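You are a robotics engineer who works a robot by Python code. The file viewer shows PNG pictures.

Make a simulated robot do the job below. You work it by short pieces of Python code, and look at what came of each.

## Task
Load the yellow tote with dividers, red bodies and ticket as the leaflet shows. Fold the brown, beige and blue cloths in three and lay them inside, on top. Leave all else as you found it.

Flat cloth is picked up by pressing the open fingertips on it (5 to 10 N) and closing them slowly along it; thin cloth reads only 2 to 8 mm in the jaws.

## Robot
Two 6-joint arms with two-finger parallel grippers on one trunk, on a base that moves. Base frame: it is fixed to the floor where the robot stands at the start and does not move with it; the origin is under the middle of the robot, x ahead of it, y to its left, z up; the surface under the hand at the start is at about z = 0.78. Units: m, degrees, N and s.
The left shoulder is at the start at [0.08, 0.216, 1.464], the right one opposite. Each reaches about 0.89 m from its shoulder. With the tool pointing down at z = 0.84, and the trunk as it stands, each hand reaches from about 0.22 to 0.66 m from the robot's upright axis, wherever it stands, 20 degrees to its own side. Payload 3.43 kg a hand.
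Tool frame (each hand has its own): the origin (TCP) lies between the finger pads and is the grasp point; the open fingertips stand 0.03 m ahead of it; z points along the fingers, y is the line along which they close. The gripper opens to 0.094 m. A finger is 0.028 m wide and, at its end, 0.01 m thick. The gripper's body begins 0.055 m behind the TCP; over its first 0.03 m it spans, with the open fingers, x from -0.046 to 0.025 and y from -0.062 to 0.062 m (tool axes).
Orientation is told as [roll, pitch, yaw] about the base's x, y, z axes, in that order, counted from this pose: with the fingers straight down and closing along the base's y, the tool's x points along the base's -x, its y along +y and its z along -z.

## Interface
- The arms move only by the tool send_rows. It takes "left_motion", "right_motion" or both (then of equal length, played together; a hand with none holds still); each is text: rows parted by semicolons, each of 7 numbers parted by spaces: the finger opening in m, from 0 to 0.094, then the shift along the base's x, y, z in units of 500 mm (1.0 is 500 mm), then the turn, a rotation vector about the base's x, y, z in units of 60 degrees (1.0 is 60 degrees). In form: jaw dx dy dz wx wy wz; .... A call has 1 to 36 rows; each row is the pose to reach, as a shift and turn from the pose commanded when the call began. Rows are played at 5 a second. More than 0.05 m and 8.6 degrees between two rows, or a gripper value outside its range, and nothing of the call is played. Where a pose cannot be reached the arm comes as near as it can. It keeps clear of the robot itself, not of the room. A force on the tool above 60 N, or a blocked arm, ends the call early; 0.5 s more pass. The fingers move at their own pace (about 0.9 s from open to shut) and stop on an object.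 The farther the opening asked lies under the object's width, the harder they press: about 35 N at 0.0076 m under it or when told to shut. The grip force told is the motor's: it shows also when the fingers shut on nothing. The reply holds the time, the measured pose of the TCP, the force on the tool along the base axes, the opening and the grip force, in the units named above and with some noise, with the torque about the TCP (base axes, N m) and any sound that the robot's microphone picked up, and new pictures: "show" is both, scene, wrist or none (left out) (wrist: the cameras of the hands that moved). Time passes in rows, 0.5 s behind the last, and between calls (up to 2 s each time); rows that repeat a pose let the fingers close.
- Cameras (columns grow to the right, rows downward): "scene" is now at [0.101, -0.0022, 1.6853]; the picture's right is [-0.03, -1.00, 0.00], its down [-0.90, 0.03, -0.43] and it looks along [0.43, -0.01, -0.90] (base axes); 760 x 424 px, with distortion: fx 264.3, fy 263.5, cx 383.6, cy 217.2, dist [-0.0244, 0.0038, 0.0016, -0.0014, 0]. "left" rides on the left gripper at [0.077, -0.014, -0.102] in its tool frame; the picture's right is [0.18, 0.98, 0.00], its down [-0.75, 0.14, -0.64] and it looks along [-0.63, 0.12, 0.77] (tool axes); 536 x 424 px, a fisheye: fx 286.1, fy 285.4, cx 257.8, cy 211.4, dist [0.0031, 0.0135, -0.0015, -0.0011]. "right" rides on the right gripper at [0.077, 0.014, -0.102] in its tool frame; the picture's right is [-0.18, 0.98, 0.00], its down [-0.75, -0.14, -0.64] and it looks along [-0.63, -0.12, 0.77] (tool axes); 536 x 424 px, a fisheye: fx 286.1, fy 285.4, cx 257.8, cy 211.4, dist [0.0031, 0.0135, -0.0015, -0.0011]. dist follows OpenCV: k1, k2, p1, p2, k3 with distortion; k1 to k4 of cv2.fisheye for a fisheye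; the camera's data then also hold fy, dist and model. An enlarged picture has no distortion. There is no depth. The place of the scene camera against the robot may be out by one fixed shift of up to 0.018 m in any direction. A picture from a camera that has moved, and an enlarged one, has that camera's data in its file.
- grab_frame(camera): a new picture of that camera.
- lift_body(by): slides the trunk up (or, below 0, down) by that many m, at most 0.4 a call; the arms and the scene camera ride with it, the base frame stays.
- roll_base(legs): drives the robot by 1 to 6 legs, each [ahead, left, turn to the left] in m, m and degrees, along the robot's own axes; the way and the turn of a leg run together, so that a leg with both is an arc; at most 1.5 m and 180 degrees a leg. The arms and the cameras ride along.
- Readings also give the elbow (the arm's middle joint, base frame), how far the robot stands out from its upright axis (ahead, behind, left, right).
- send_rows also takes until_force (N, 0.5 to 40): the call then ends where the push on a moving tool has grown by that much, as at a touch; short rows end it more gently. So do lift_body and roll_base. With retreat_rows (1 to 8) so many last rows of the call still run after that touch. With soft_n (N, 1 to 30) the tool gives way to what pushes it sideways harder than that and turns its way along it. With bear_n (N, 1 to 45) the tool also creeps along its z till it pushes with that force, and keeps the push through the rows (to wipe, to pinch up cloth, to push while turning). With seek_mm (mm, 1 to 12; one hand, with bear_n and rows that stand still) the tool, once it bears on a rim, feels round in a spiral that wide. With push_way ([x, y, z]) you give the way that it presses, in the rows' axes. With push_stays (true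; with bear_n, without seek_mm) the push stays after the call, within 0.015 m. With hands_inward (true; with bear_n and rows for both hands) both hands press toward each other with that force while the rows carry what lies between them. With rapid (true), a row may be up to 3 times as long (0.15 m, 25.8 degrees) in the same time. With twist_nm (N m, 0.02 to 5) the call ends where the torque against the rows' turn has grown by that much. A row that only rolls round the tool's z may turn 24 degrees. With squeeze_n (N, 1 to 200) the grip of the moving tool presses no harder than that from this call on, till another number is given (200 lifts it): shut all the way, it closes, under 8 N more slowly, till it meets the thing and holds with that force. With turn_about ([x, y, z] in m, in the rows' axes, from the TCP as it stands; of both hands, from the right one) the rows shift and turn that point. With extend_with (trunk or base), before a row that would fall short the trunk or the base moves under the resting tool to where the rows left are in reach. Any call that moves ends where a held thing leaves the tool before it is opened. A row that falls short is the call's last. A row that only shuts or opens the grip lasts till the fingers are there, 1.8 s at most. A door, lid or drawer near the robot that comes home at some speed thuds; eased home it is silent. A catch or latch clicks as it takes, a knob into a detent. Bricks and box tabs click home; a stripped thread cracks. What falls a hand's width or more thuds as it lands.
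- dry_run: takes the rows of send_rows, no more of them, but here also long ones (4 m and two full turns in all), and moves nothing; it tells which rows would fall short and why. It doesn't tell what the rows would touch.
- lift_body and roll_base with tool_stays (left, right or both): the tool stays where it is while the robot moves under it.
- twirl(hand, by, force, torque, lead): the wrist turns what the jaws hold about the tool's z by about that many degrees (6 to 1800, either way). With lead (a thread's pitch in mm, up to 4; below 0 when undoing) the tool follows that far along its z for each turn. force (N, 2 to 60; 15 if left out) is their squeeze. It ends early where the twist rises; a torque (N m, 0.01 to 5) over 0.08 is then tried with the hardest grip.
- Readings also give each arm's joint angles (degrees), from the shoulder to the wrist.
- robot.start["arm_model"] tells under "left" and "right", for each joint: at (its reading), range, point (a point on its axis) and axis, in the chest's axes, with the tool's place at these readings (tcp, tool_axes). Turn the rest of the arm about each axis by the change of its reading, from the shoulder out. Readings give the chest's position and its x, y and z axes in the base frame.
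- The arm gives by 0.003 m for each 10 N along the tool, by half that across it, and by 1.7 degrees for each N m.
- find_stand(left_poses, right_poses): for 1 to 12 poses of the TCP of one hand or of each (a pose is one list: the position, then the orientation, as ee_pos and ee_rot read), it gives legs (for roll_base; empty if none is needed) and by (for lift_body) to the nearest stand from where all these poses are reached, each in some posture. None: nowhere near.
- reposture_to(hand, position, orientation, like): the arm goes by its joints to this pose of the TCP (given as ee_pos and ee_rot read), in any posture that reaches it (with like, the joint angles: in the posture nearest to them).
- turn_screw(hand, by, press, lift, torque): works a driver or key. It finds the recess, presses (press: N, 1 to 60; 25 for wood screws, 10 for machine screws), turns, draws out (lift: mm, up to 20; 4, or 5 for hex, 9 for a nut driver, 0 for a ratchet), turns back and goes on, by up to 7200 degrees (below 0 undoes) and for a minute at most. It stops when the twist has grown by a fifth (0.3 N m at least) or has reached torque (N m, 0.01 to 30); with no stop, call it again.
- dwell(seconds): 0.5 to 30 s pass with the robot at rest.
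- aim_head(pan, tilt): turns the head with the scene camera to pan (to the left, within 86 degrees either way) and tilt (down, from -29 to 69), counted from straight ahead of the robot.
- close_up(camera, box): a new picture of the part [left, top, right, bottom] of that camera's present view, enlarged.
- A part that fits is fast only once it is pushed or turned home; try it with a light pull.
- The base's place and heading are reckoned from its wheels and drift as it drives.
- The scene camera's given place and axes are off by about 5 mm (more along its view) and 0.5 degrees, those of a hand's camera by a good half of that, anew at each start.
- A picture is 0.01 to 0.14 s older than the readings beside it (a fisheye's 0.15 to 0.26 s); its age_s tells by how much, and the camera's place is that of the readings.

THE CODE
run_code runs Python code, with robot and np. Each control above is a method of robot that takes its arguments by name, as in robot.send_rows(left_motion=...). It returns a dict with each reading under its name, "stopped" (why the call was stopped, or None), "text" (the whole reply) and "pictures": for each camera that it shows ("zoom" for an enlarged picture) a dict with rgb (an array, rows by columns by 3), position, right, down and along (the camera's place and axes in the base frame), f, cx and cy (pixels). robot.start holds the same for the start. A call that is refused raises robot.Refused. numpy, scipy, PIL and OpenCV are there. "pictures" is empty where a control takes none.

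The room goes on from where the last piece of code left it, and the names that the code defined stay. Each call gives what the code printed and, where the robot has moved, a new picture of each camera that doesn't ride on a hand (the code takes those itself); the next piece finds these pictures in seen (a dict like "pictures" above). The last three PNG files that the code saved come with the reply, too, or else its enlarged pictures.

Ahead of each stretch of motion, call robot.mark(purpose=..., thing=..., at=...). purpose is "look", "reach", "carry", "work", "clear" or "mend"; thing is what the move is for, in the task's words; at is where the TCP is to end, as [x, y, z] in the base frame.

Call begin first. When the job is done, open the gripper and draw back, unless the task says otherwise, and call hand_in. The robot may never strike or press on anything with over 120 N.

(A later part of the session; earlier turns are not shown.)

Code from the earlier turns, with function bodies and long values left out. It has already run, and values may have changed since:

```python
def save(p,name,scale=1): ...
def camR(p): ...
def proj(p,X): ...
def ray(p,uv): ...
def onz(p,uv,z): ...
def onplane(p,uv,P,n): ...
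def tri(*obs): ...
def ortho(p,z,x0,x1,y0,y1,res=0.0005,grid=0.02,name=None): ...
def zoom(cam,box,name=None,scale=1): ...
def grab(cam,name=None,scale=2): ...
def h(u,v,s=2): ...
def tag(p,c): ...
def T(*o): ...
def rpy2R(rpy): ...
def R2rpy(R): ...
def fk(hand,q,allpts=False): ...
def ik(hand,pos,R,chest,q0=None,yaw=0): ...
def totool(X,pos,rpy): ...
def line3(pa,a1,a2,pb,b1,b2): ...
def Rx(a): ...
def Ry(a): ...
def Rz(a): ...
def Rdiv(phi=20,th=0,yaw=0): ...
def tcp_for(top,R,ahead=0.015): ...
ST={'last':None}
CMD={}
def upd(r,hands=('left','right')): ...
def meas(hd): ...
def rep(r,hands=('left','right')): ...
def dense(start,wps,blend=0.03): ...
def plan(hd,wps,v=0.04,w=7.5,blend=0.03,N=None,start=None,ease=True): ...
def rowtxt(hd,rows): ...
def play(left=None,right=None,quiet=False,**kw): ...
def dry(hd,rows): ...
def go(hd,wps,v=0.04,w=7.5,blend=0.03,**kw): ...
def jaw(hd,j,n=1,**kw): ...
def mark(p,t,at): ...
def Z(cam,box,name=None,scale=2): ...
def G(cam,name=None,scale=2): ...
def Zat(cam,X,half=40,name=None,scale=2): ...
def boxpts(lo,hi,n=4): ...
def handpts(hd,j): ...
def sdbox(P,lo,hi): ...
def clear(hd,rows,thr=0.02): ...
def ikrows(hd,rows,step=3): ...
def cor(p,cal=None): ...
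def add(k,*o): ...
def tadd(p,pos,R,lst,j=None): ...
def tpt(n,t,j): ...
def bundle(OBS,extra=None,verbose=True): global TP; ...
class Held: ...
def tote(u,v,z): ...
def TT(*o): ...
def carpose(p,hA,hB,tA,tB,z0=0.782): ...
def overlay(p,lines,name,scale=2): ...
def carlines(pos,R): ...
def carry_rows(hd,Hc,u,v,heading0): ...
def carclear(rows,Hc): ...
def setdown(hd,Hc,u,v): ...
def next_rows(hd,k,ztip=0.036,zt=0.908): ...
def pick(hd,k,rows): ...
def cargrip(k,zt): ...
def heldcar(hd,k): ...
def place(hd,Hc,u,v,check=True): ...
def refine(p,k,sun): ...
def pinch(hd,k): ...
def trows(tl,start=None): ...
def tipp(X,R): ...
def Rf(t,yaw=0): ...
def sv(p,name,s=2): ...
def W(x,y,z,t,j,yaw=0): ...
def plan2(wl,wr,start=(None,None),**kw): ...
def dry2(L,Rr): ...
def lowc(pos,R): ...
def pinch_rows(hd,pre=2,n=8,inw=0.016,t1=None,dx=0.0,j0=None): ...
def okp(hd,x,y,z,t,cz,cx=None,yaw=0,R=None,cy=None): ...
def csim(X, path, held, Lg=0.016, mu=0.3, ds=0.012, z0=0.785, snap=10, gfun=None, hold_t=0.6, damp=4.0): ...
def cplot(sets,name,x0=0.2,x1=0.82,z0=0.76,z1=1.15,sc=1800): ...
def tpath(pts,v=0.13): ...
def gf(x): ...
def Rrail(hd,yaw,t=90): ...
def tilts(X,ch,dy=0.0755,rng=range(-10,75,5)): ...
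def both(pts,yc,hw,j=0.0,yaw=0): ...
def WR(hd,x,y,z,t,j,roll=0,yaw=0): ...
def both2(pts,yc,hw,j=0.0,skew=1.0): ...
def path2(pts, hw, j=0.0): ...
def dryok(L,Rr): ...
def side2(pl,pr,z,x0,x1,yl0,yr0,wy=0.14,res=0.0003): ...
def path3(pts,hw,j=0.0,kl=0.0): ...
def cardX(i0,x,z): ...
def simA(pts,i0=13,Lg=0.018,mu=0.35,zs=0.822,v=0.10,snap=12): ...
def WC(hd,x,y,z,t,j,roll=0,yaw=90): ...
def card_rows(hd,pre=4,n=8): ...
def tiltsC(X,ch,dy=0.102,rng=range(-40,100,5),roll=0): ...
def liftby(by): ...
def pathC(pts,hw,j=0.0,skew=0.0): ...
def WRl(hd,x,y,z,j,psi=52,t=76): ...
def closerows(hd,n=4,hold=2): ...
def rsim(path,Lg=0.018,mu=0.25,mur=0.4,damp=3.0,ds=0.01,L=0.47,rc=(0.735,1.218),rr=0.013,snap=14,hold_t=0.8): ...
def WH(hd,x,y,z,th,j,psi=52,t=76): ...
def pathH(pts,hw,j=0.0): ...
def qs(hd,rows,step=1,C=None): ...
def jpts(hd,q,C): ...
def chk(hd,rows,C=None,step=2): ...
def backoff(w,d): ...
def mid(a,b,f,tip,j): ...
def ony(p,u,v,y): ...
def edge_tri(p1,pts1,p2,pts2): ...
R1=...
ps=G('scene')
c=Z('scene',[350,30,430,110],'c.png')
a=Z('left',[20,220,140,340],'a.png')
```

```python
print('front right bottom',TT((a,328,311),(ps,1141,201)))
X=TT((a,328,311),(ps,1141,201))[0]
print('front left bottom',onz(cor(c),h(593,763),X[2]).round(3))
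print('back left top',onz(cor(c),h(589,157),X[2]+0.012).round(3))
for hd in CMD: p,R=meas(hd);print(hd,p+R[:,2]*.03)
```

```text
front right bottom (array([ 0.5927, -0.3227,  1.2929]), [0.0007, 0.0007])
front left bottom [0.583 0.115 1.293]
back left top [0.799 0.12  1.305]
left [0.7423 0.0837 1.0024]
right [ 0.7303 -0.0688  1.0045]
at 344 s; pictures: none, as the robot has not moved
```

```python
upd(ST['last'])
def pathB(pts,hw,j=0.0):
    # x,yc,z,theta,psiL,tL,psiR,tR
    return [WH('left',p[0],p[1]+hw,p[2],p[3],j,p[4],p[5]) for p in pts],[WH('right',p[0],p[1]-hw,p[2],p[3],j,p[6],p[7]) for p in pts]
hwb=0.079
PB=[(.655,.04,1.06,3,50,78,50,72),(.55,.15,1.18,3,42,84,52,82),(.465,.26,1.25,3,36,90,52,88)]
wl,wr=pathB(PB,hwb);L,Rr=plan2(wl,wr,v=0.03)
chk('left',L,step=3);chk('right',Rr,step=3);dryok(L,Rr)
PB2=[(.56,.285,1.25,3,38,88,46,88),(.645,.29,1.24,3,40,86,42,86)]
wl2,wr2=pathB(PB2,hwb);L2,R2=plan2(wl+wl2,wr+wr2,v=0.04);dryok(L2,R2)
```

```text
1 [-4, 54, 2, 103, -49, -123] 9.3 elb [0.355 0.287 1.268] wr [0.598 0.271 1.06 ] cam [0.638 0.204 0.968] tip [0.73  0.089 1.011]
4 [1, 53, 2, 101, -66, -122] 74.0 elb [0.353 0.316 1.263] wr [0.593 0.322 1.051] cam [0.566 0.229 1.014] tip [0.662 0.118 1.057]
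7 [8, 53, 2, 102, -81, -123] 127.4 elb [0.349 0.352 1.261] wr [0.585 0.386 1.048] cam [0.51  0.269 1.061] tip [0.611 0.165 1.11 ]
10 [15, 54, 2, 102, -95, -123] 174.6 elb [0.344 0.39  1.265] wr [0.576 0.452 1.055] cam [0.458 0.311 1.109] tip [0.563 0.215 1.165]
13 [23, 54, 2, 101, -107, -123] 210.4 elb [0.331 0.433 1.268] wr [0.554 0.529 1.061] cam [0.407 0.361 1.146] tip [0.515 0.274 1.209]
16 [32, 56, 2, 100, -115, -122] 235.4 elb [0.312 0.478 1.277] wr [0.523 0.61  1.076] cam [0.36  0.41  1.175] tip [0.471 0.332 1.245]
17 [33, 56, 2, 100, -115, -121] 238.3 elb [0.31  0.483 1.278] wr [0.519 0.62  1.079] cam [0.354 0.417 1.179] tip [0.465 0.339 1.25 ]
1 [11, 34, 51, 67, -60, -82] 0.0 elb [ 0.268 -0.167  1.168] wr [ 0.575 -0.227  1.103] cam [ 0.618 -0.177  0.993] tip [ 0.718 -0.064  1.013]
4 [10, 21, 79, 63, -67, -67] 0.0 elb [ 0.2   -0.151  1.124] wr [ 0.514 -0.207  1.142] cam [ 0.557 -0.15   1.035] tip [ 0.654 -0.035  1.063]
7 [6, 13, 97, 62, -66, -57] 0.0 elb [ 0.156 -0.134  1.105] wr [ 0.465 -0.165  1.178] cam [ 0.512 -0.101  1.076] tip [0.606 0.012 1.116]
10 [0, 7, 111, 60, -64, -48] 0.0 elb [ 0.121 -0.123  1.095] wr [ 0.419 -0.122  1.212] cam [ 0.469 -0.051  1.118] tip [0.56  0.061 1.168]
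13 [-10, 2, 122, 52, -58, -39] 0.0 elb [ 0.093 -0.114  1.09 ] wr [ 0.371 -0.066  1.24 ] cam [0.425 0.009 1.15 ] tip [0.513 0.118 1.21 ]
16 [-21, 0, 129, 40, -52, -27] 0.0 elb [ 0.077 -0.109  1.088] wr [ 0.326 -0.011  1.263] cam [0.383 0.068 1.179] tip [0.47  0.174 1.246]
17 [-23, 0, 130, 38, -52, -26] 0.0 elb [ 0.077 -0.108  1.088] wr [ 0.321 -0.004  1.266] cam [0.378 0.075 1.182] tip [0.465 0.181 1.25 ]
17 every row is in reach
17 every row is in reach
at 344 s; pictures: scene
```

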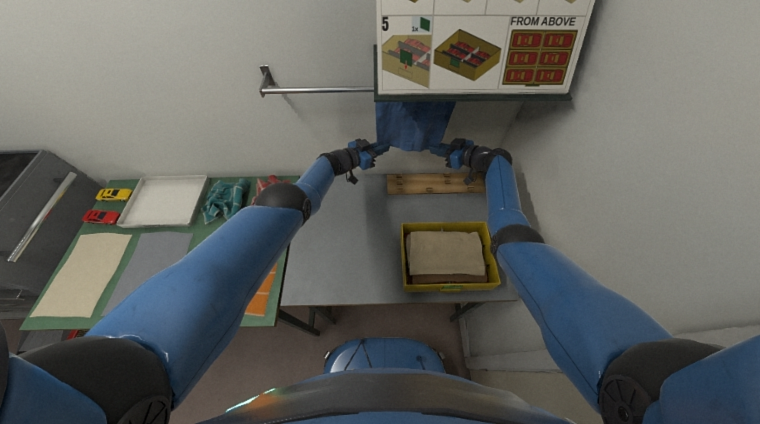

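```python
mark('carry','blue cloth',L[-1][0]); r=play(left=L,right=Rr)
ps=G('scene','s.png'); pl=G('left','l.png'); pr=G('right','r.png')
```

```text
t 347.6 stopped: None | base [-0.041, 0.0919, -0.2] chest z 1.4498
  left [0.4412, 0.3563, 1.2509] [-34.1, -86.9, -2.1] F [2.6, -1.2, 3.0] T [0.35, 0.23, -0.27] w 0.0065 33.2 q [36.2, -2.6, 0.0, 132.3, 76.3, -78.0, -46.7]
  right [0.4474, 0.1577, 1.2523] [33.3, -85.5, 18.7] F [-0.5, 3.1, -3.9] T [0.46, -0.24, -0.43] w 0.0061 33.5 q [-23.2, 0.6, 0.0, 129.9, 38.3, -51.7, -25.7]
  > left joints allow a turn about the tool's z of: [120.0, -220.0]
  > right joints allow a turn about the tool's z of: [190.0, -140.0]
  > stops so far: 1
at 349 s; pictures: scene, s.png, l.png, r.png
```

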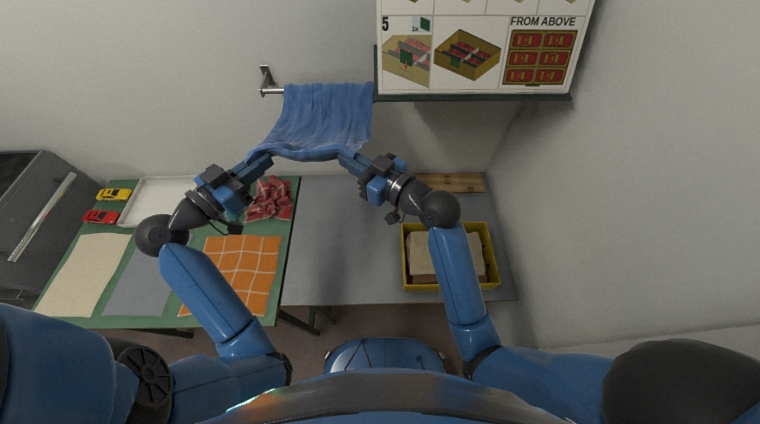

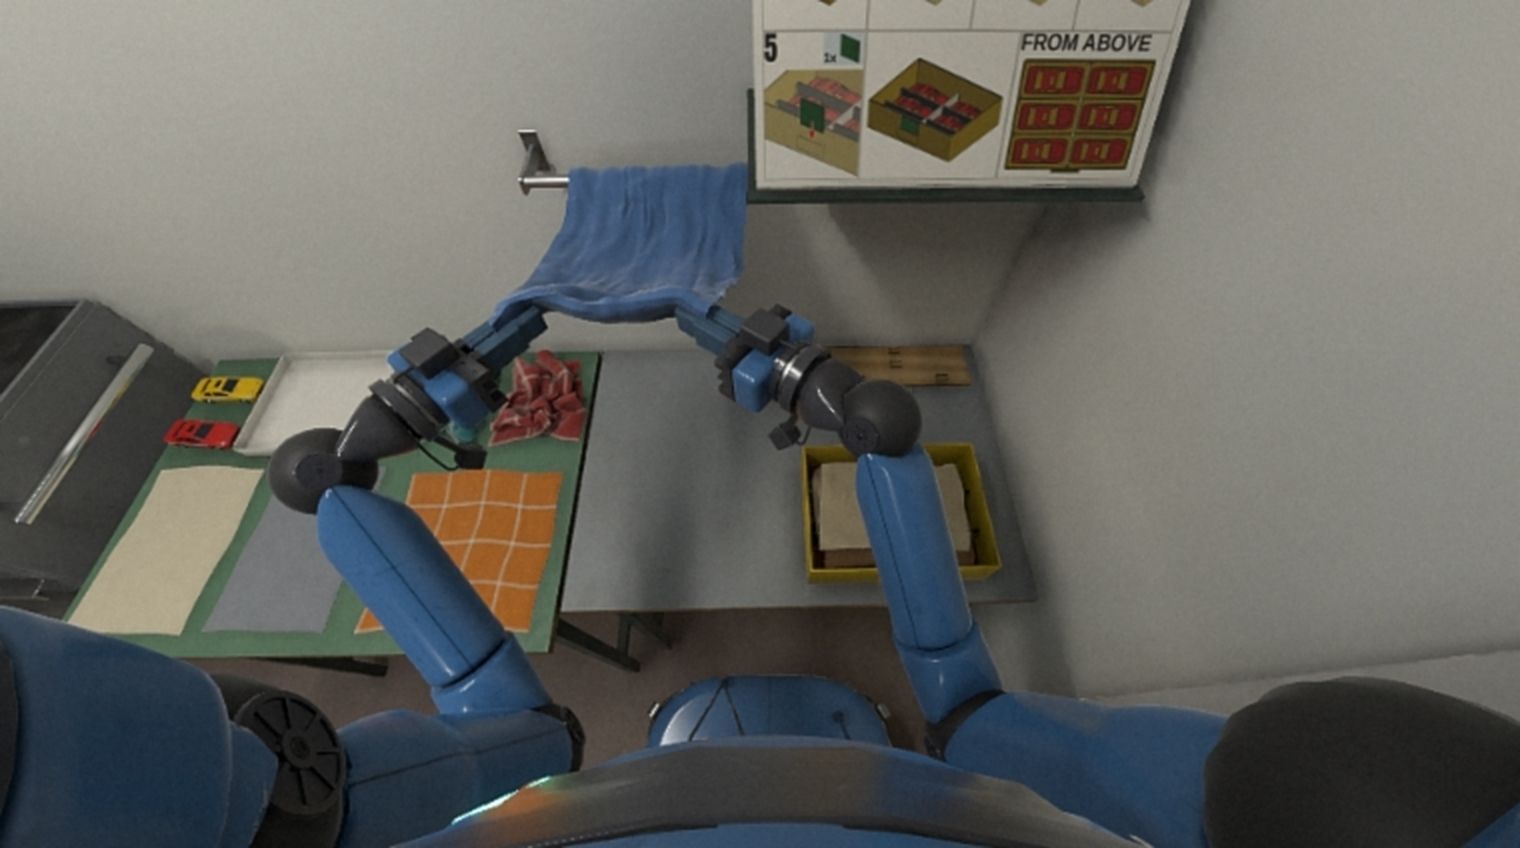

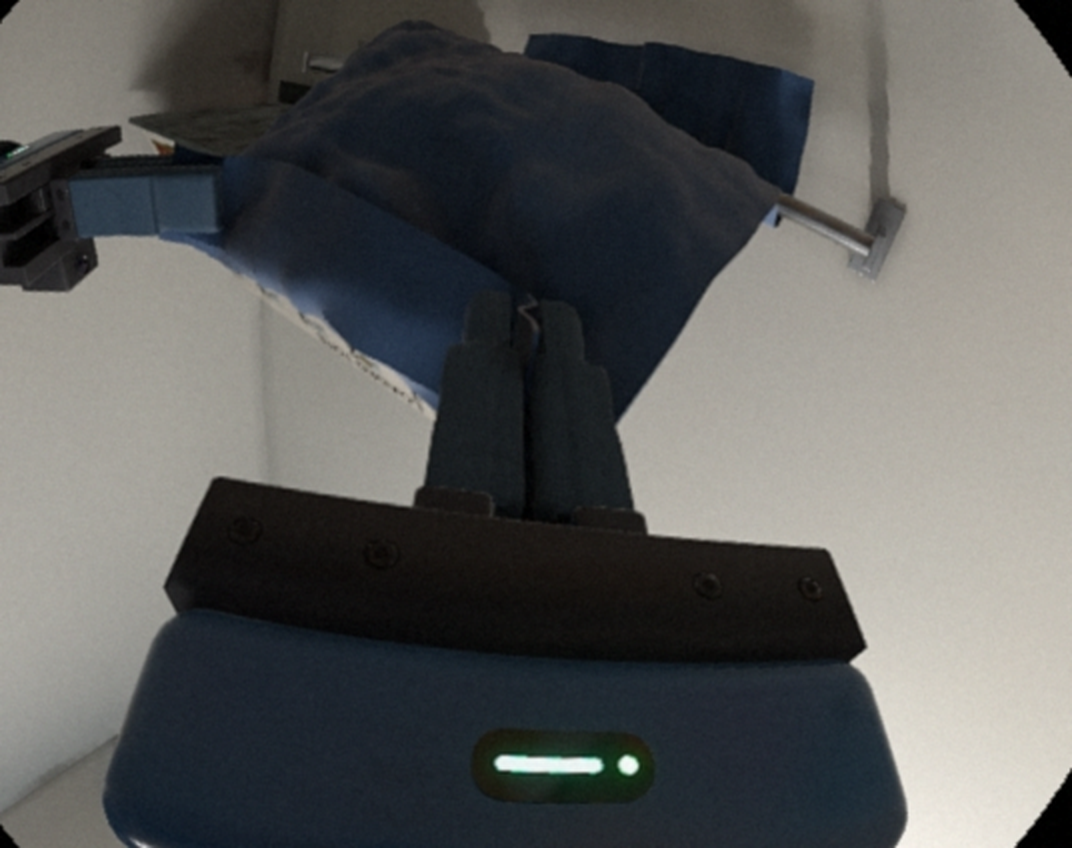

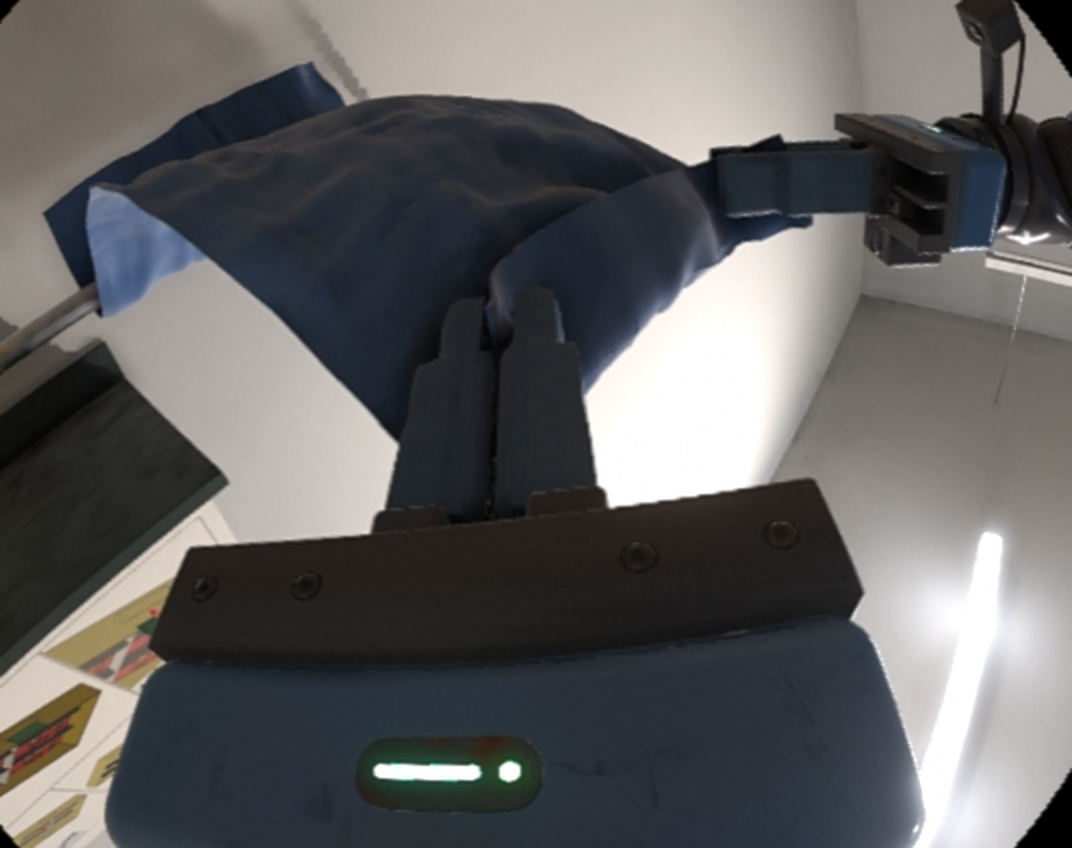

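```python
def onx(p,u,v,x):
    o=np.array(cor(p)['position']);d=ray(cor(p),h(u,v));d=d[1] if isinstance(d,tuple) else d;return (o+d*(x-o[0])/d[0]).round(4)
print(onx(ps,568,172,.735),onx(ps,747,168,.735))
PB=[(.487,.255,1.12,8,42,82,52,78),(.503,.252,1.015,16,48,76,52,72),(.455,.252,.98,23,48,76,50,72),(.39,.254,.975,28,48,76,48,72)]
wl,wr=pathB(PB,hwb);L,Rr=plan2(wl,wr,v=[0.035,0.032,0.028,0.028])
if dryok(L,Rr):
    mark('carry','blue cloth',L[-1][0]); r=play(left=L,right=Rr)
    ps=G('scene','s.png'); pl=G('left','l.png'); pr=G('right','r.png')
```

```text
[0.735  0.3619 1.2331] [0.735  0.1217 1.237 ]
13 every row is in reach
t 352.2 stopped: None | base [-0.041, 0.0918, -0.2] chest z 1.4498
  left [0.3765, 0.3542, 0.9899] [-33.8, -51.4, -16.6] F [4.0, -1.3, 2.1] T [0.43, 0.27, -0.55] w 0.0065 32.7 q [39.2, -7.6, 0.0, 106.2, 59.6, -99.6, -61.8]
  right [0.3783, 0.1539, 0.9923] [31.6, -47.8, 20.1] F [0.2, 2.5, -3.3] T [0.11, -0.17, -0.23] w 0.0061 33.2 q [-27.7, -11.0, 0.0, 111.7, 32.5, -54.9, -14.7]
  > left joints allow a turn about the tool's z of: [110.0, -230.0]
  > right joints allow a turn about the tool's z of: [180.0, -150.0]
  > stops so far: 1
at 353 s; pictures: scene, s.png, l.png, r.png
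```

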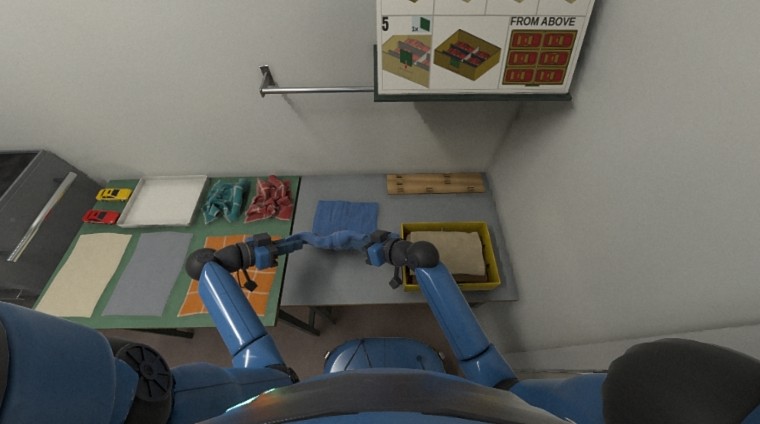

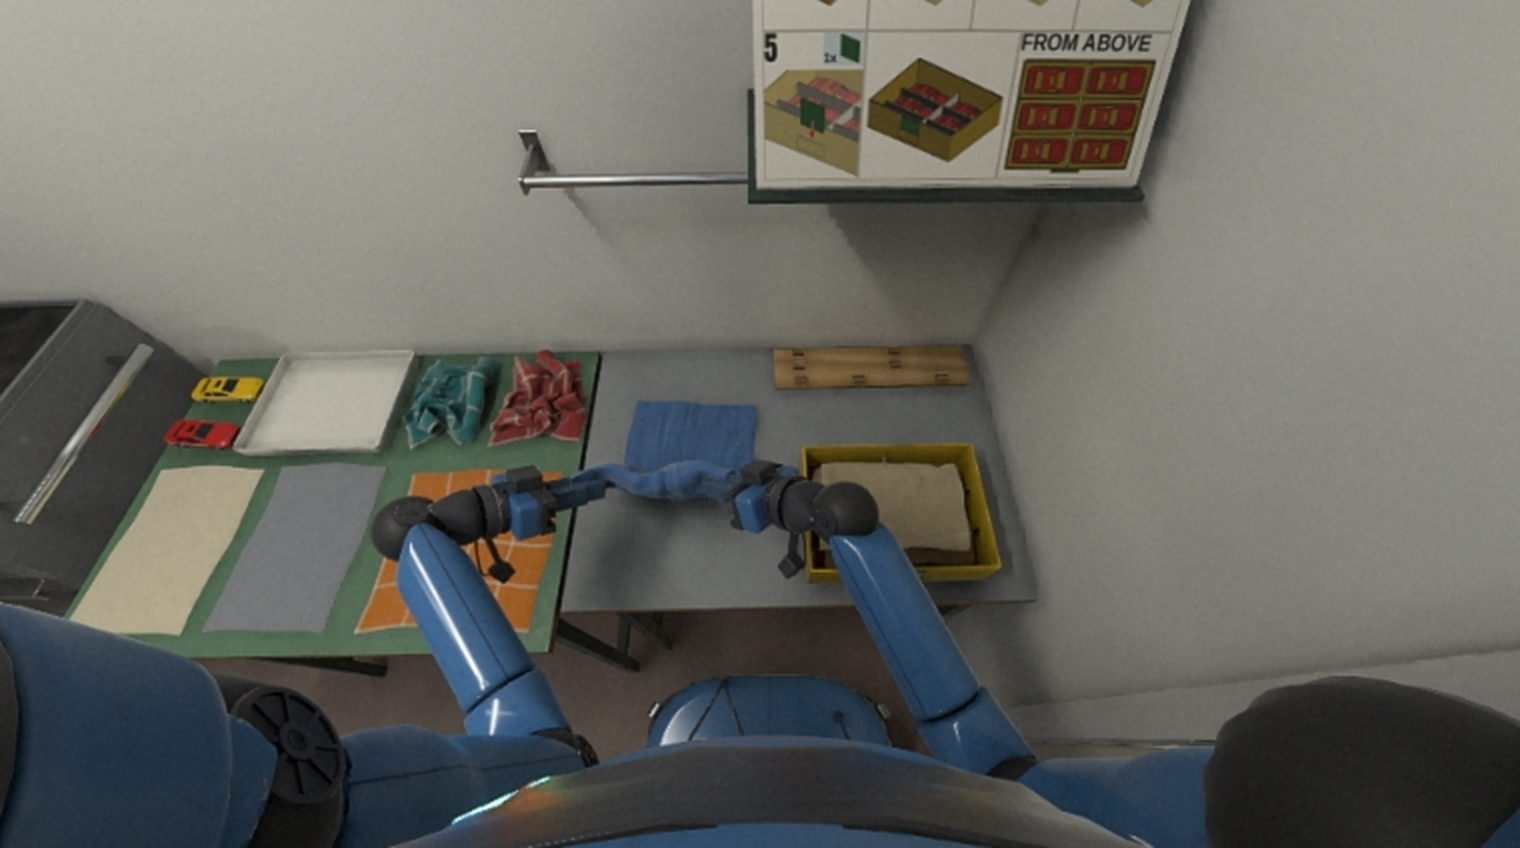

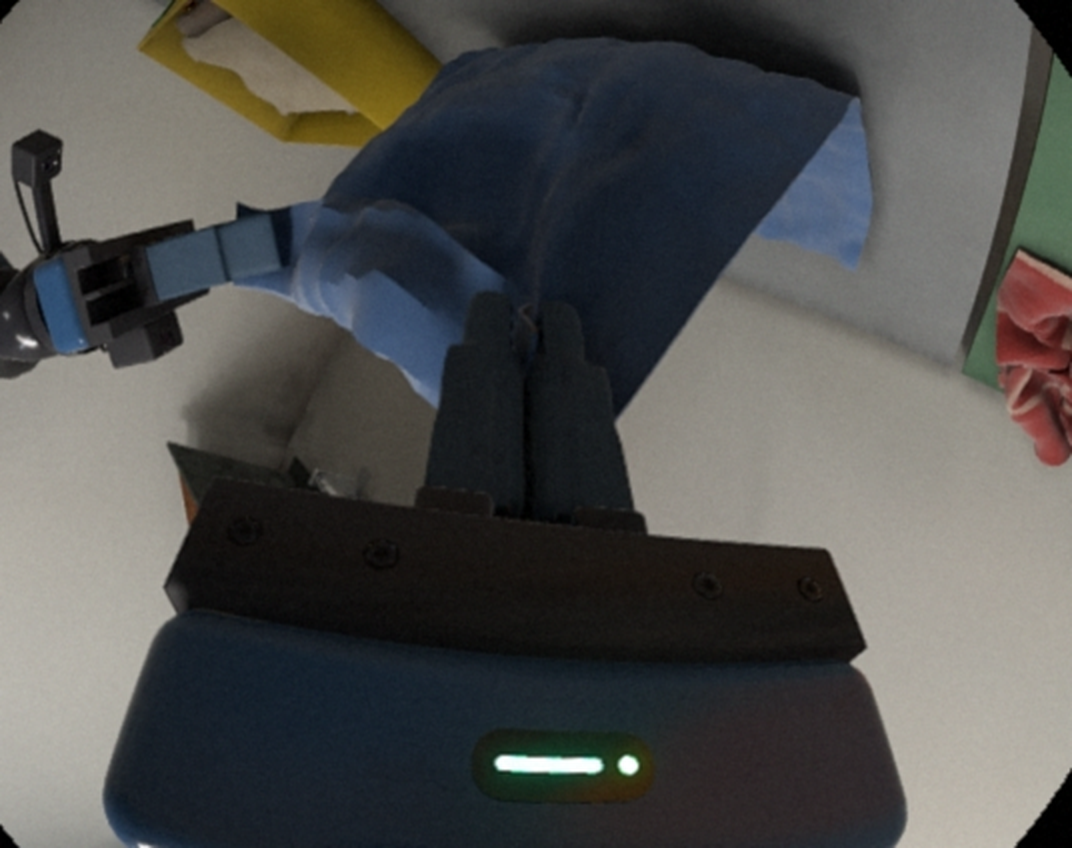

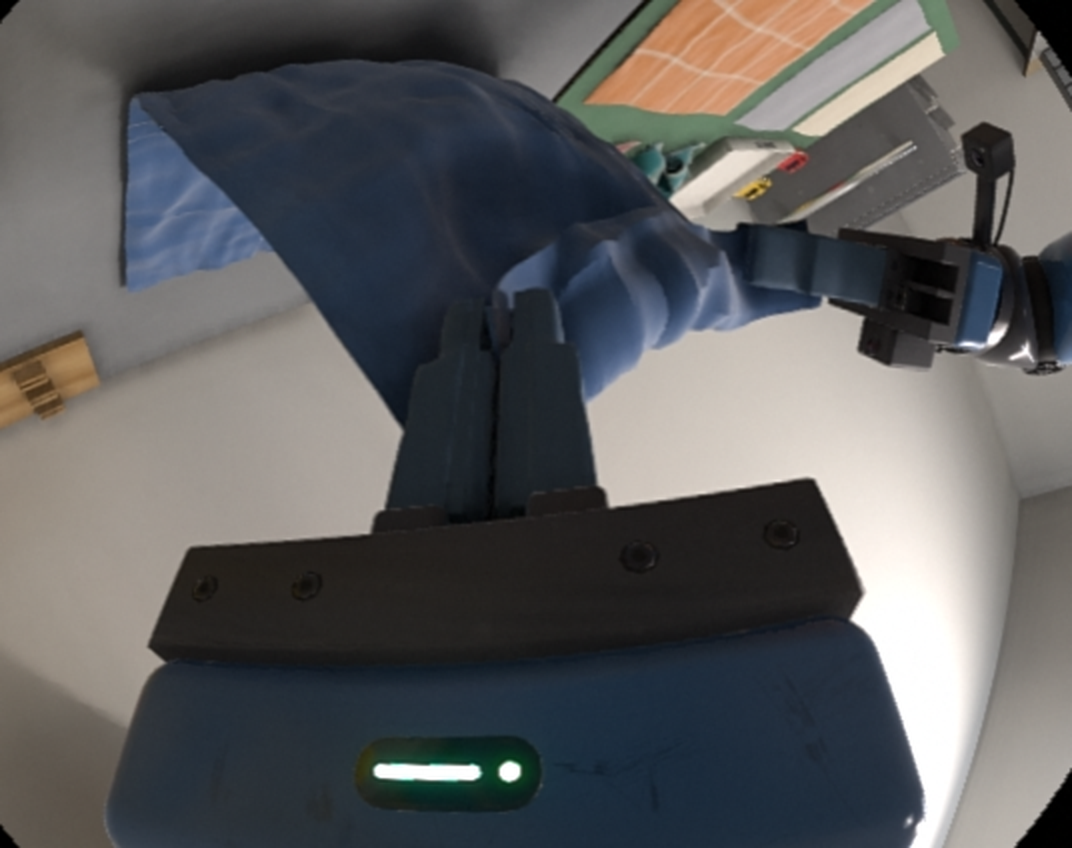

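```python
a=Z('scene',[290,185,400,260],'a.png')
b=Z('left',[360,40,460,140],'b.png'); c=Z('right',[45,45,150,150],'c.png')
for uv in ((637,401),(757,405),(625,460),(753,458)): print(onz(cor(ps),h(*uv),0.785).round(3))
print(onz(cor(pl),h(856,267),0.785).round(3),onz(cor(pr),h(129,291),0.785).round(3))
for xe,th,psi in ((.245,52,48),(.255,50,46),(.27,48,45)):
    wl,wr=pathB([((.39+xe)/2+.003,.255,.89,(28+th)/2-3,(48+psi)/2,76,(48+psi)/2,72),(xe,.256,.814,th,psi,76,psi,72)],0.08)
    L,Rr=plan2(wl,wr,v=0.028);print(xe,th,psi,end=' ');dryok(L,Rr)
```

```text
[0.661 0.357 0.785]
[0.651 0.117 0.785]
[0.529 0.363 0.785]
[0.532 0.124 0.785]
[0.665 0.348 0.785] [0.655 0.122 0.785]
0.245 52 48 9 every row is in reach
0.255 50 46 9 left hand would fall short: row 7, 8, 9 (row 7: the arm would meet the robot's body; short by 0.016 m and 2.0 degrees; the last pose is in reach with the trunk moved by 0.05 m; with extend_with the robot looks for a place from which the rows are in reach)
0.27 48 45 9 every row is in reach
at 353 s; pictures: scene, a.png, b.png, c.png
```

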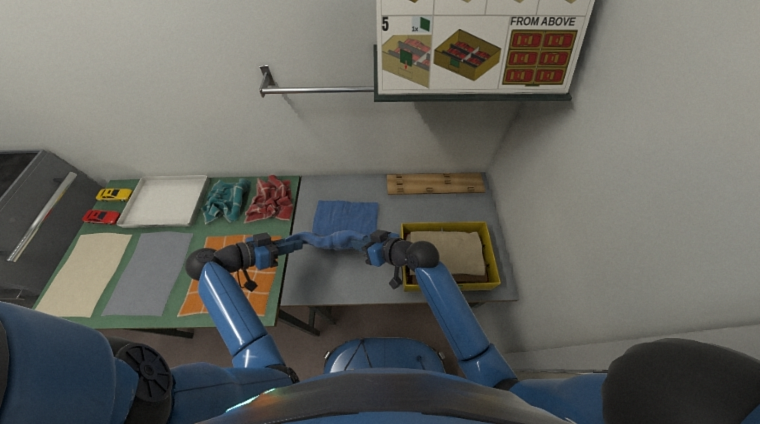

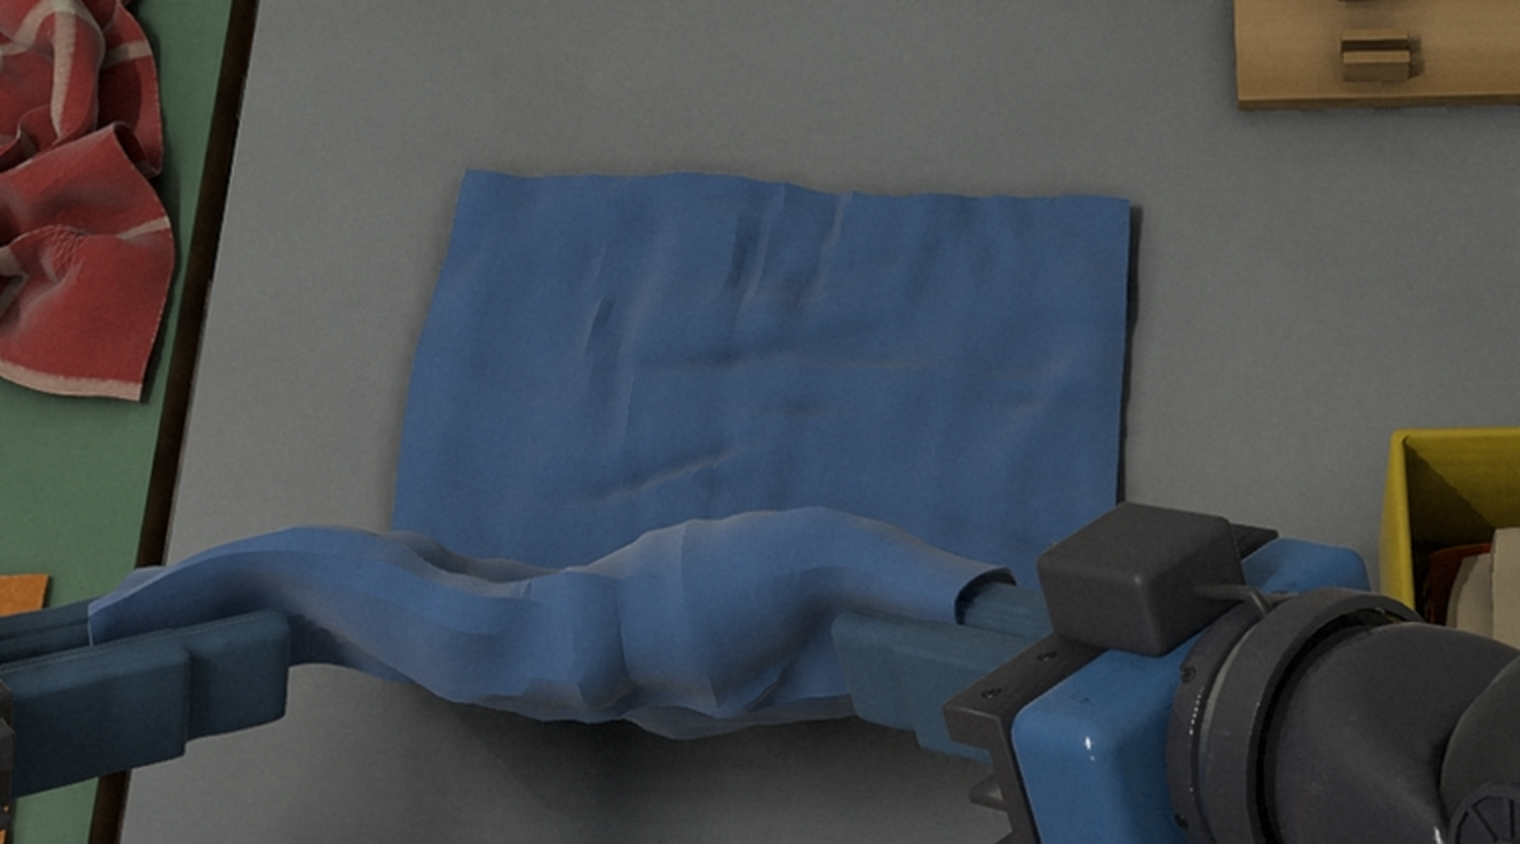

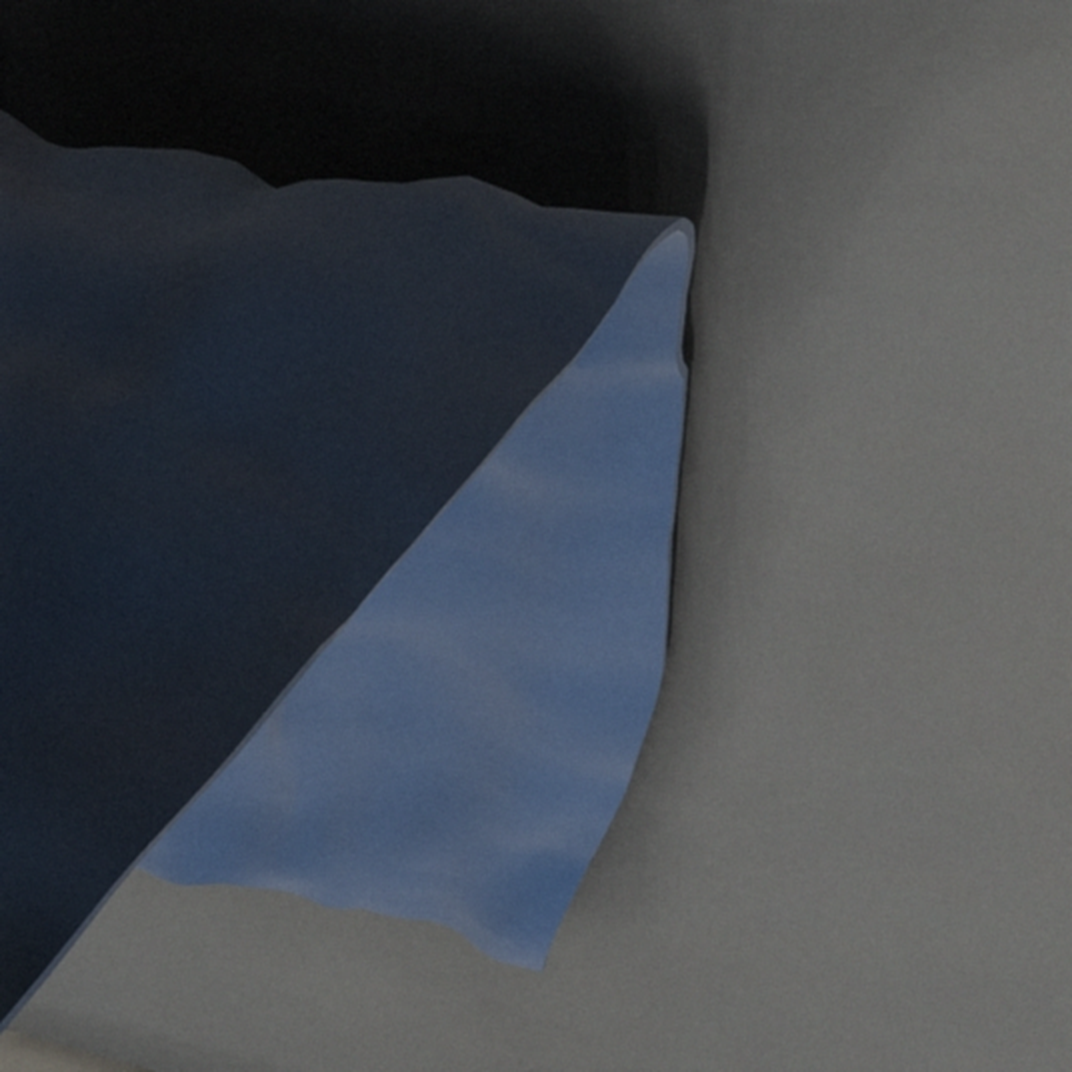

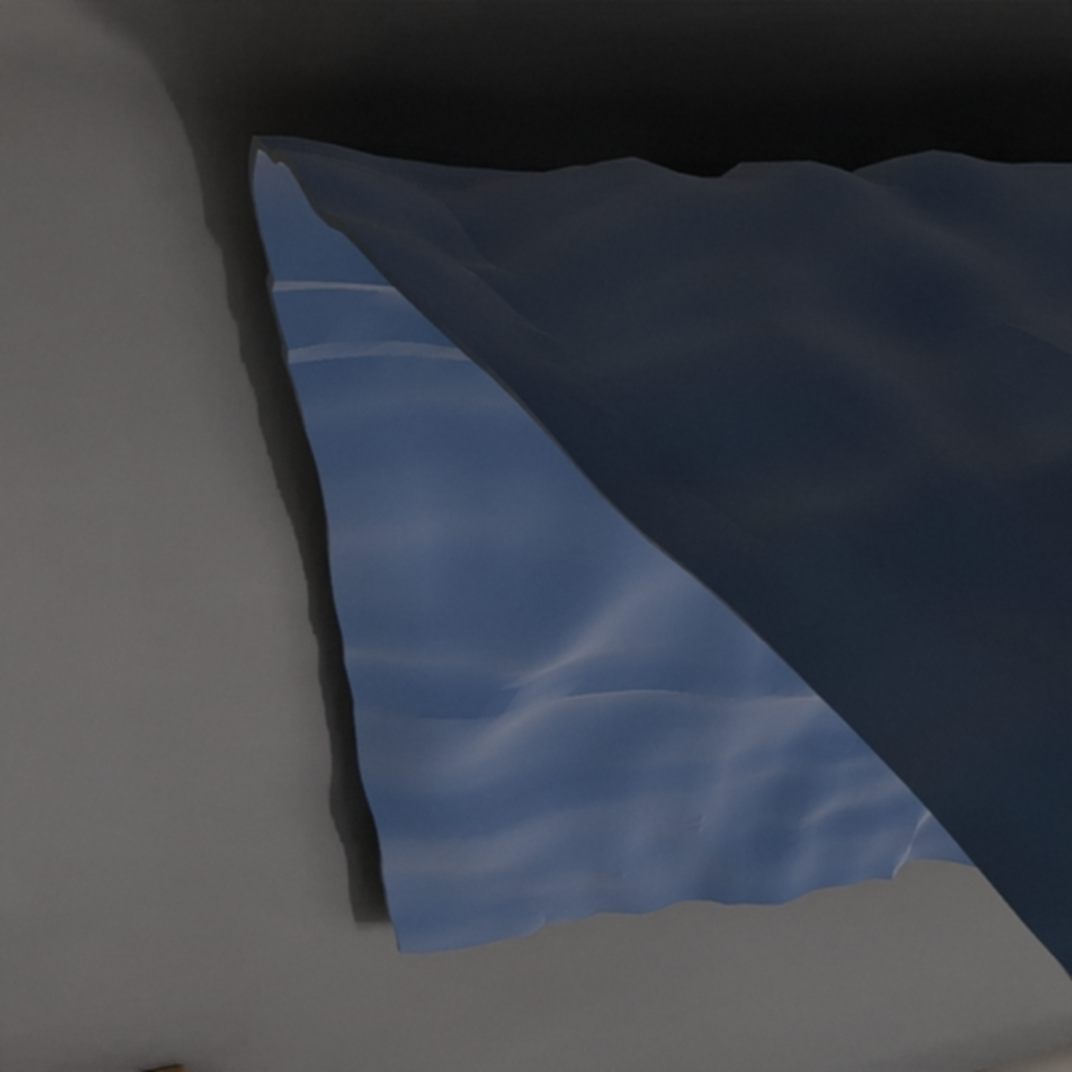

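```python
def toteclr(rows):
    P=np.array([[x,y,z] for x in (-.03,.025) for y in (-.062,0,.062) for z in (-.055,-.085,-.13)]+[[.077,.014,-.102]]);o=[]
    for p,R,j in rows:
        X=p+P@R.T;d=np.maximum(np.maximum([.297,-.3,0]-X,X-[.523,.039,.859]),0);D=np.linalg.norm(d,axis=1);D[-1]-=.022;o.append(round(float(D.min()),3))
    return o
wl,wr=pathB([(.333,.255,.89,35,46.5,76,46.5,72),(.27,.256,.814,48,45,76,45,72)],0.08)
L,Rr=plan2(wl,wr,v=0.028)
L+=[[L[-1][0],L[-1][1],0.026]]*3; Rr+=[[Rr[-1][0],Rr[-1][1],0.026]]*3
wl3,wr3=pathB([(.271,.256,.827,45,41,76,39,72)],0.128,0.03)
wl4=[wl3[0],WC('left',.34,.39,.895,26,.038,18,30),WC('left',.45,.36,.875,12,.038,4,75),WC('left',.511,.345,.83,0,.038)]
wr4=[wr3[0],WC('right',.335,.128,.895,26,.038,16,30),WC('right',.45,.138,.875,12,.038,4,75),WC('right',.503,.141,.83,0,.038)]
L4,R4=plan2(wl4,wr4,start=(L[-1],Rr[-1]),v=[0.02,0.04,0.04,0.035],blend=0.015)
print(toteclr(Rr+R4))
L5,R5=[WC('left',.511,.345,.778,0,.038)],[WC('right',.503,.141,.778,0,.038)]
print(toteclr(R5))
dryok(L+L4+L5,Rr+R4+R5)
C=np.array(ST['last']['chest position'])
print(ik('right',R5[0][0],R5[0][1],C,[-30,40,0,40,0,-80,-60]))
```

```text
[0.115, 0.096, 0.077, 0.058, 0.043, 0.032, 0.031, 0.034, 0.029, 0.029, 0.029, 0.029, 0.026, 0.017, 0.026, 0.038, 0.059, 0.087, 0.097, 0.1, 0.101, 0.101, 0.104, 0.108, 0.11, 0.107, 0.096, 0.088, 0.084]
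[0.035]
30 left hand would fall short: row 16, 17, 18, 19, 20, 21 (row 16: the arm would meet the robot's body; short by 0.017 m and 5.0 degrees; another posture of the arm reaches the last pose; with extend_with the robot looks for a place from which the rows are in reach)
right hand would fall short: row 30 (row 30: the arm is stretched; short by 0.008 m and 0.0 degrees; the last pose is in reach with the trunk moved by -0.1 m; with extend_with the robot looks for a place from which the rows are in reach)
(array([-29.7049,  44.6524,   0.    ,  12.481 ,   0.0071, -56.4741, -60.2969]), np.float64(3.7366110573627873))
at 353 s; pictures: scene
```

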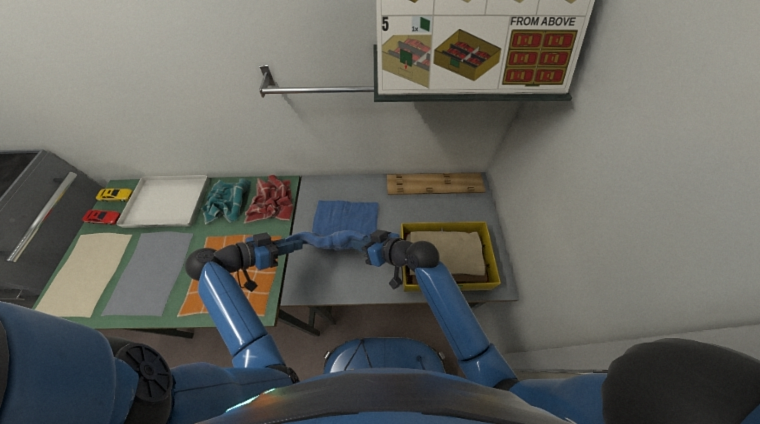

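```python
wl3,wr3=pathB([(.272,.256,.83,48,42,76,39,72)],0.128,0.03)
wl4=[wl3[0],WC('left',.345,.39,.895,12,.038,22,30),WC('left',.45,.36,.878,4,.038,5,75),WC('left',.511,.345,.835,0,.038)]
wr4=[wr3[0],WC('right',.335,.128,.895,24,.038,16,30),WC('right',.45,.138,.878,10,.038,4,75),WC('right',.503,.141,.835,0,.038)]
L4,R4=plan2(wl4,wr4,start=(L[-1],Rr[-1]),v=[0.02,0.04,0.04,0.035],blend=0.015)
print(toteclr(R4))
if dryok(L+L4,Rr+R4):
    mark('carry','blue cloth',L[-1][0]); r=play(left=L,right=Rr)
    ps=G('scene','s.png'); pl=G('left','l.png'); pr=G('right','r.png')
```

```text
[0.026, 0.018, 0.025, 0.037, 0.057, 0.084, 0.098, 0.101, 0.104, 0.106, 0.109, 0.112, 0.115, 0.113, 0.102, 0.093, 0.089]
29 every row is in reach
t 355.1 stopped: None | base [-0.041, 0.0918, -0.2] chest z 1.4498
  left [0.2627, 0.3567, 0.8352] [-38.2, -31.7, -11.7] F [2.8, -0.8, 2.2] T [0.32, 0.15, -0.34] w 0.0263 0.1 q [49.5, -13.2, 0.0, 88.5, 42.1, -99.2, -74.4]
  right [0.2635, 0.156, 0.835] [36.7, -28.5, 14.5] F [1.1, 0.9, -1.8] T [0.05, 0.19, 0.03] w 0.0259 0.0 q [-38.6, -17.2, 0.0, 93.1, 35.9, -41.8, -5.7]
  > left joints allow a turn about the tool's z of: [0.0, -240.0]
  > right joints allow a turn about the tool's z of: [170.0, -160.0]
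  > stops so far: 1
at 355 s; pictures: scene, s.png, l.png, r.png
```

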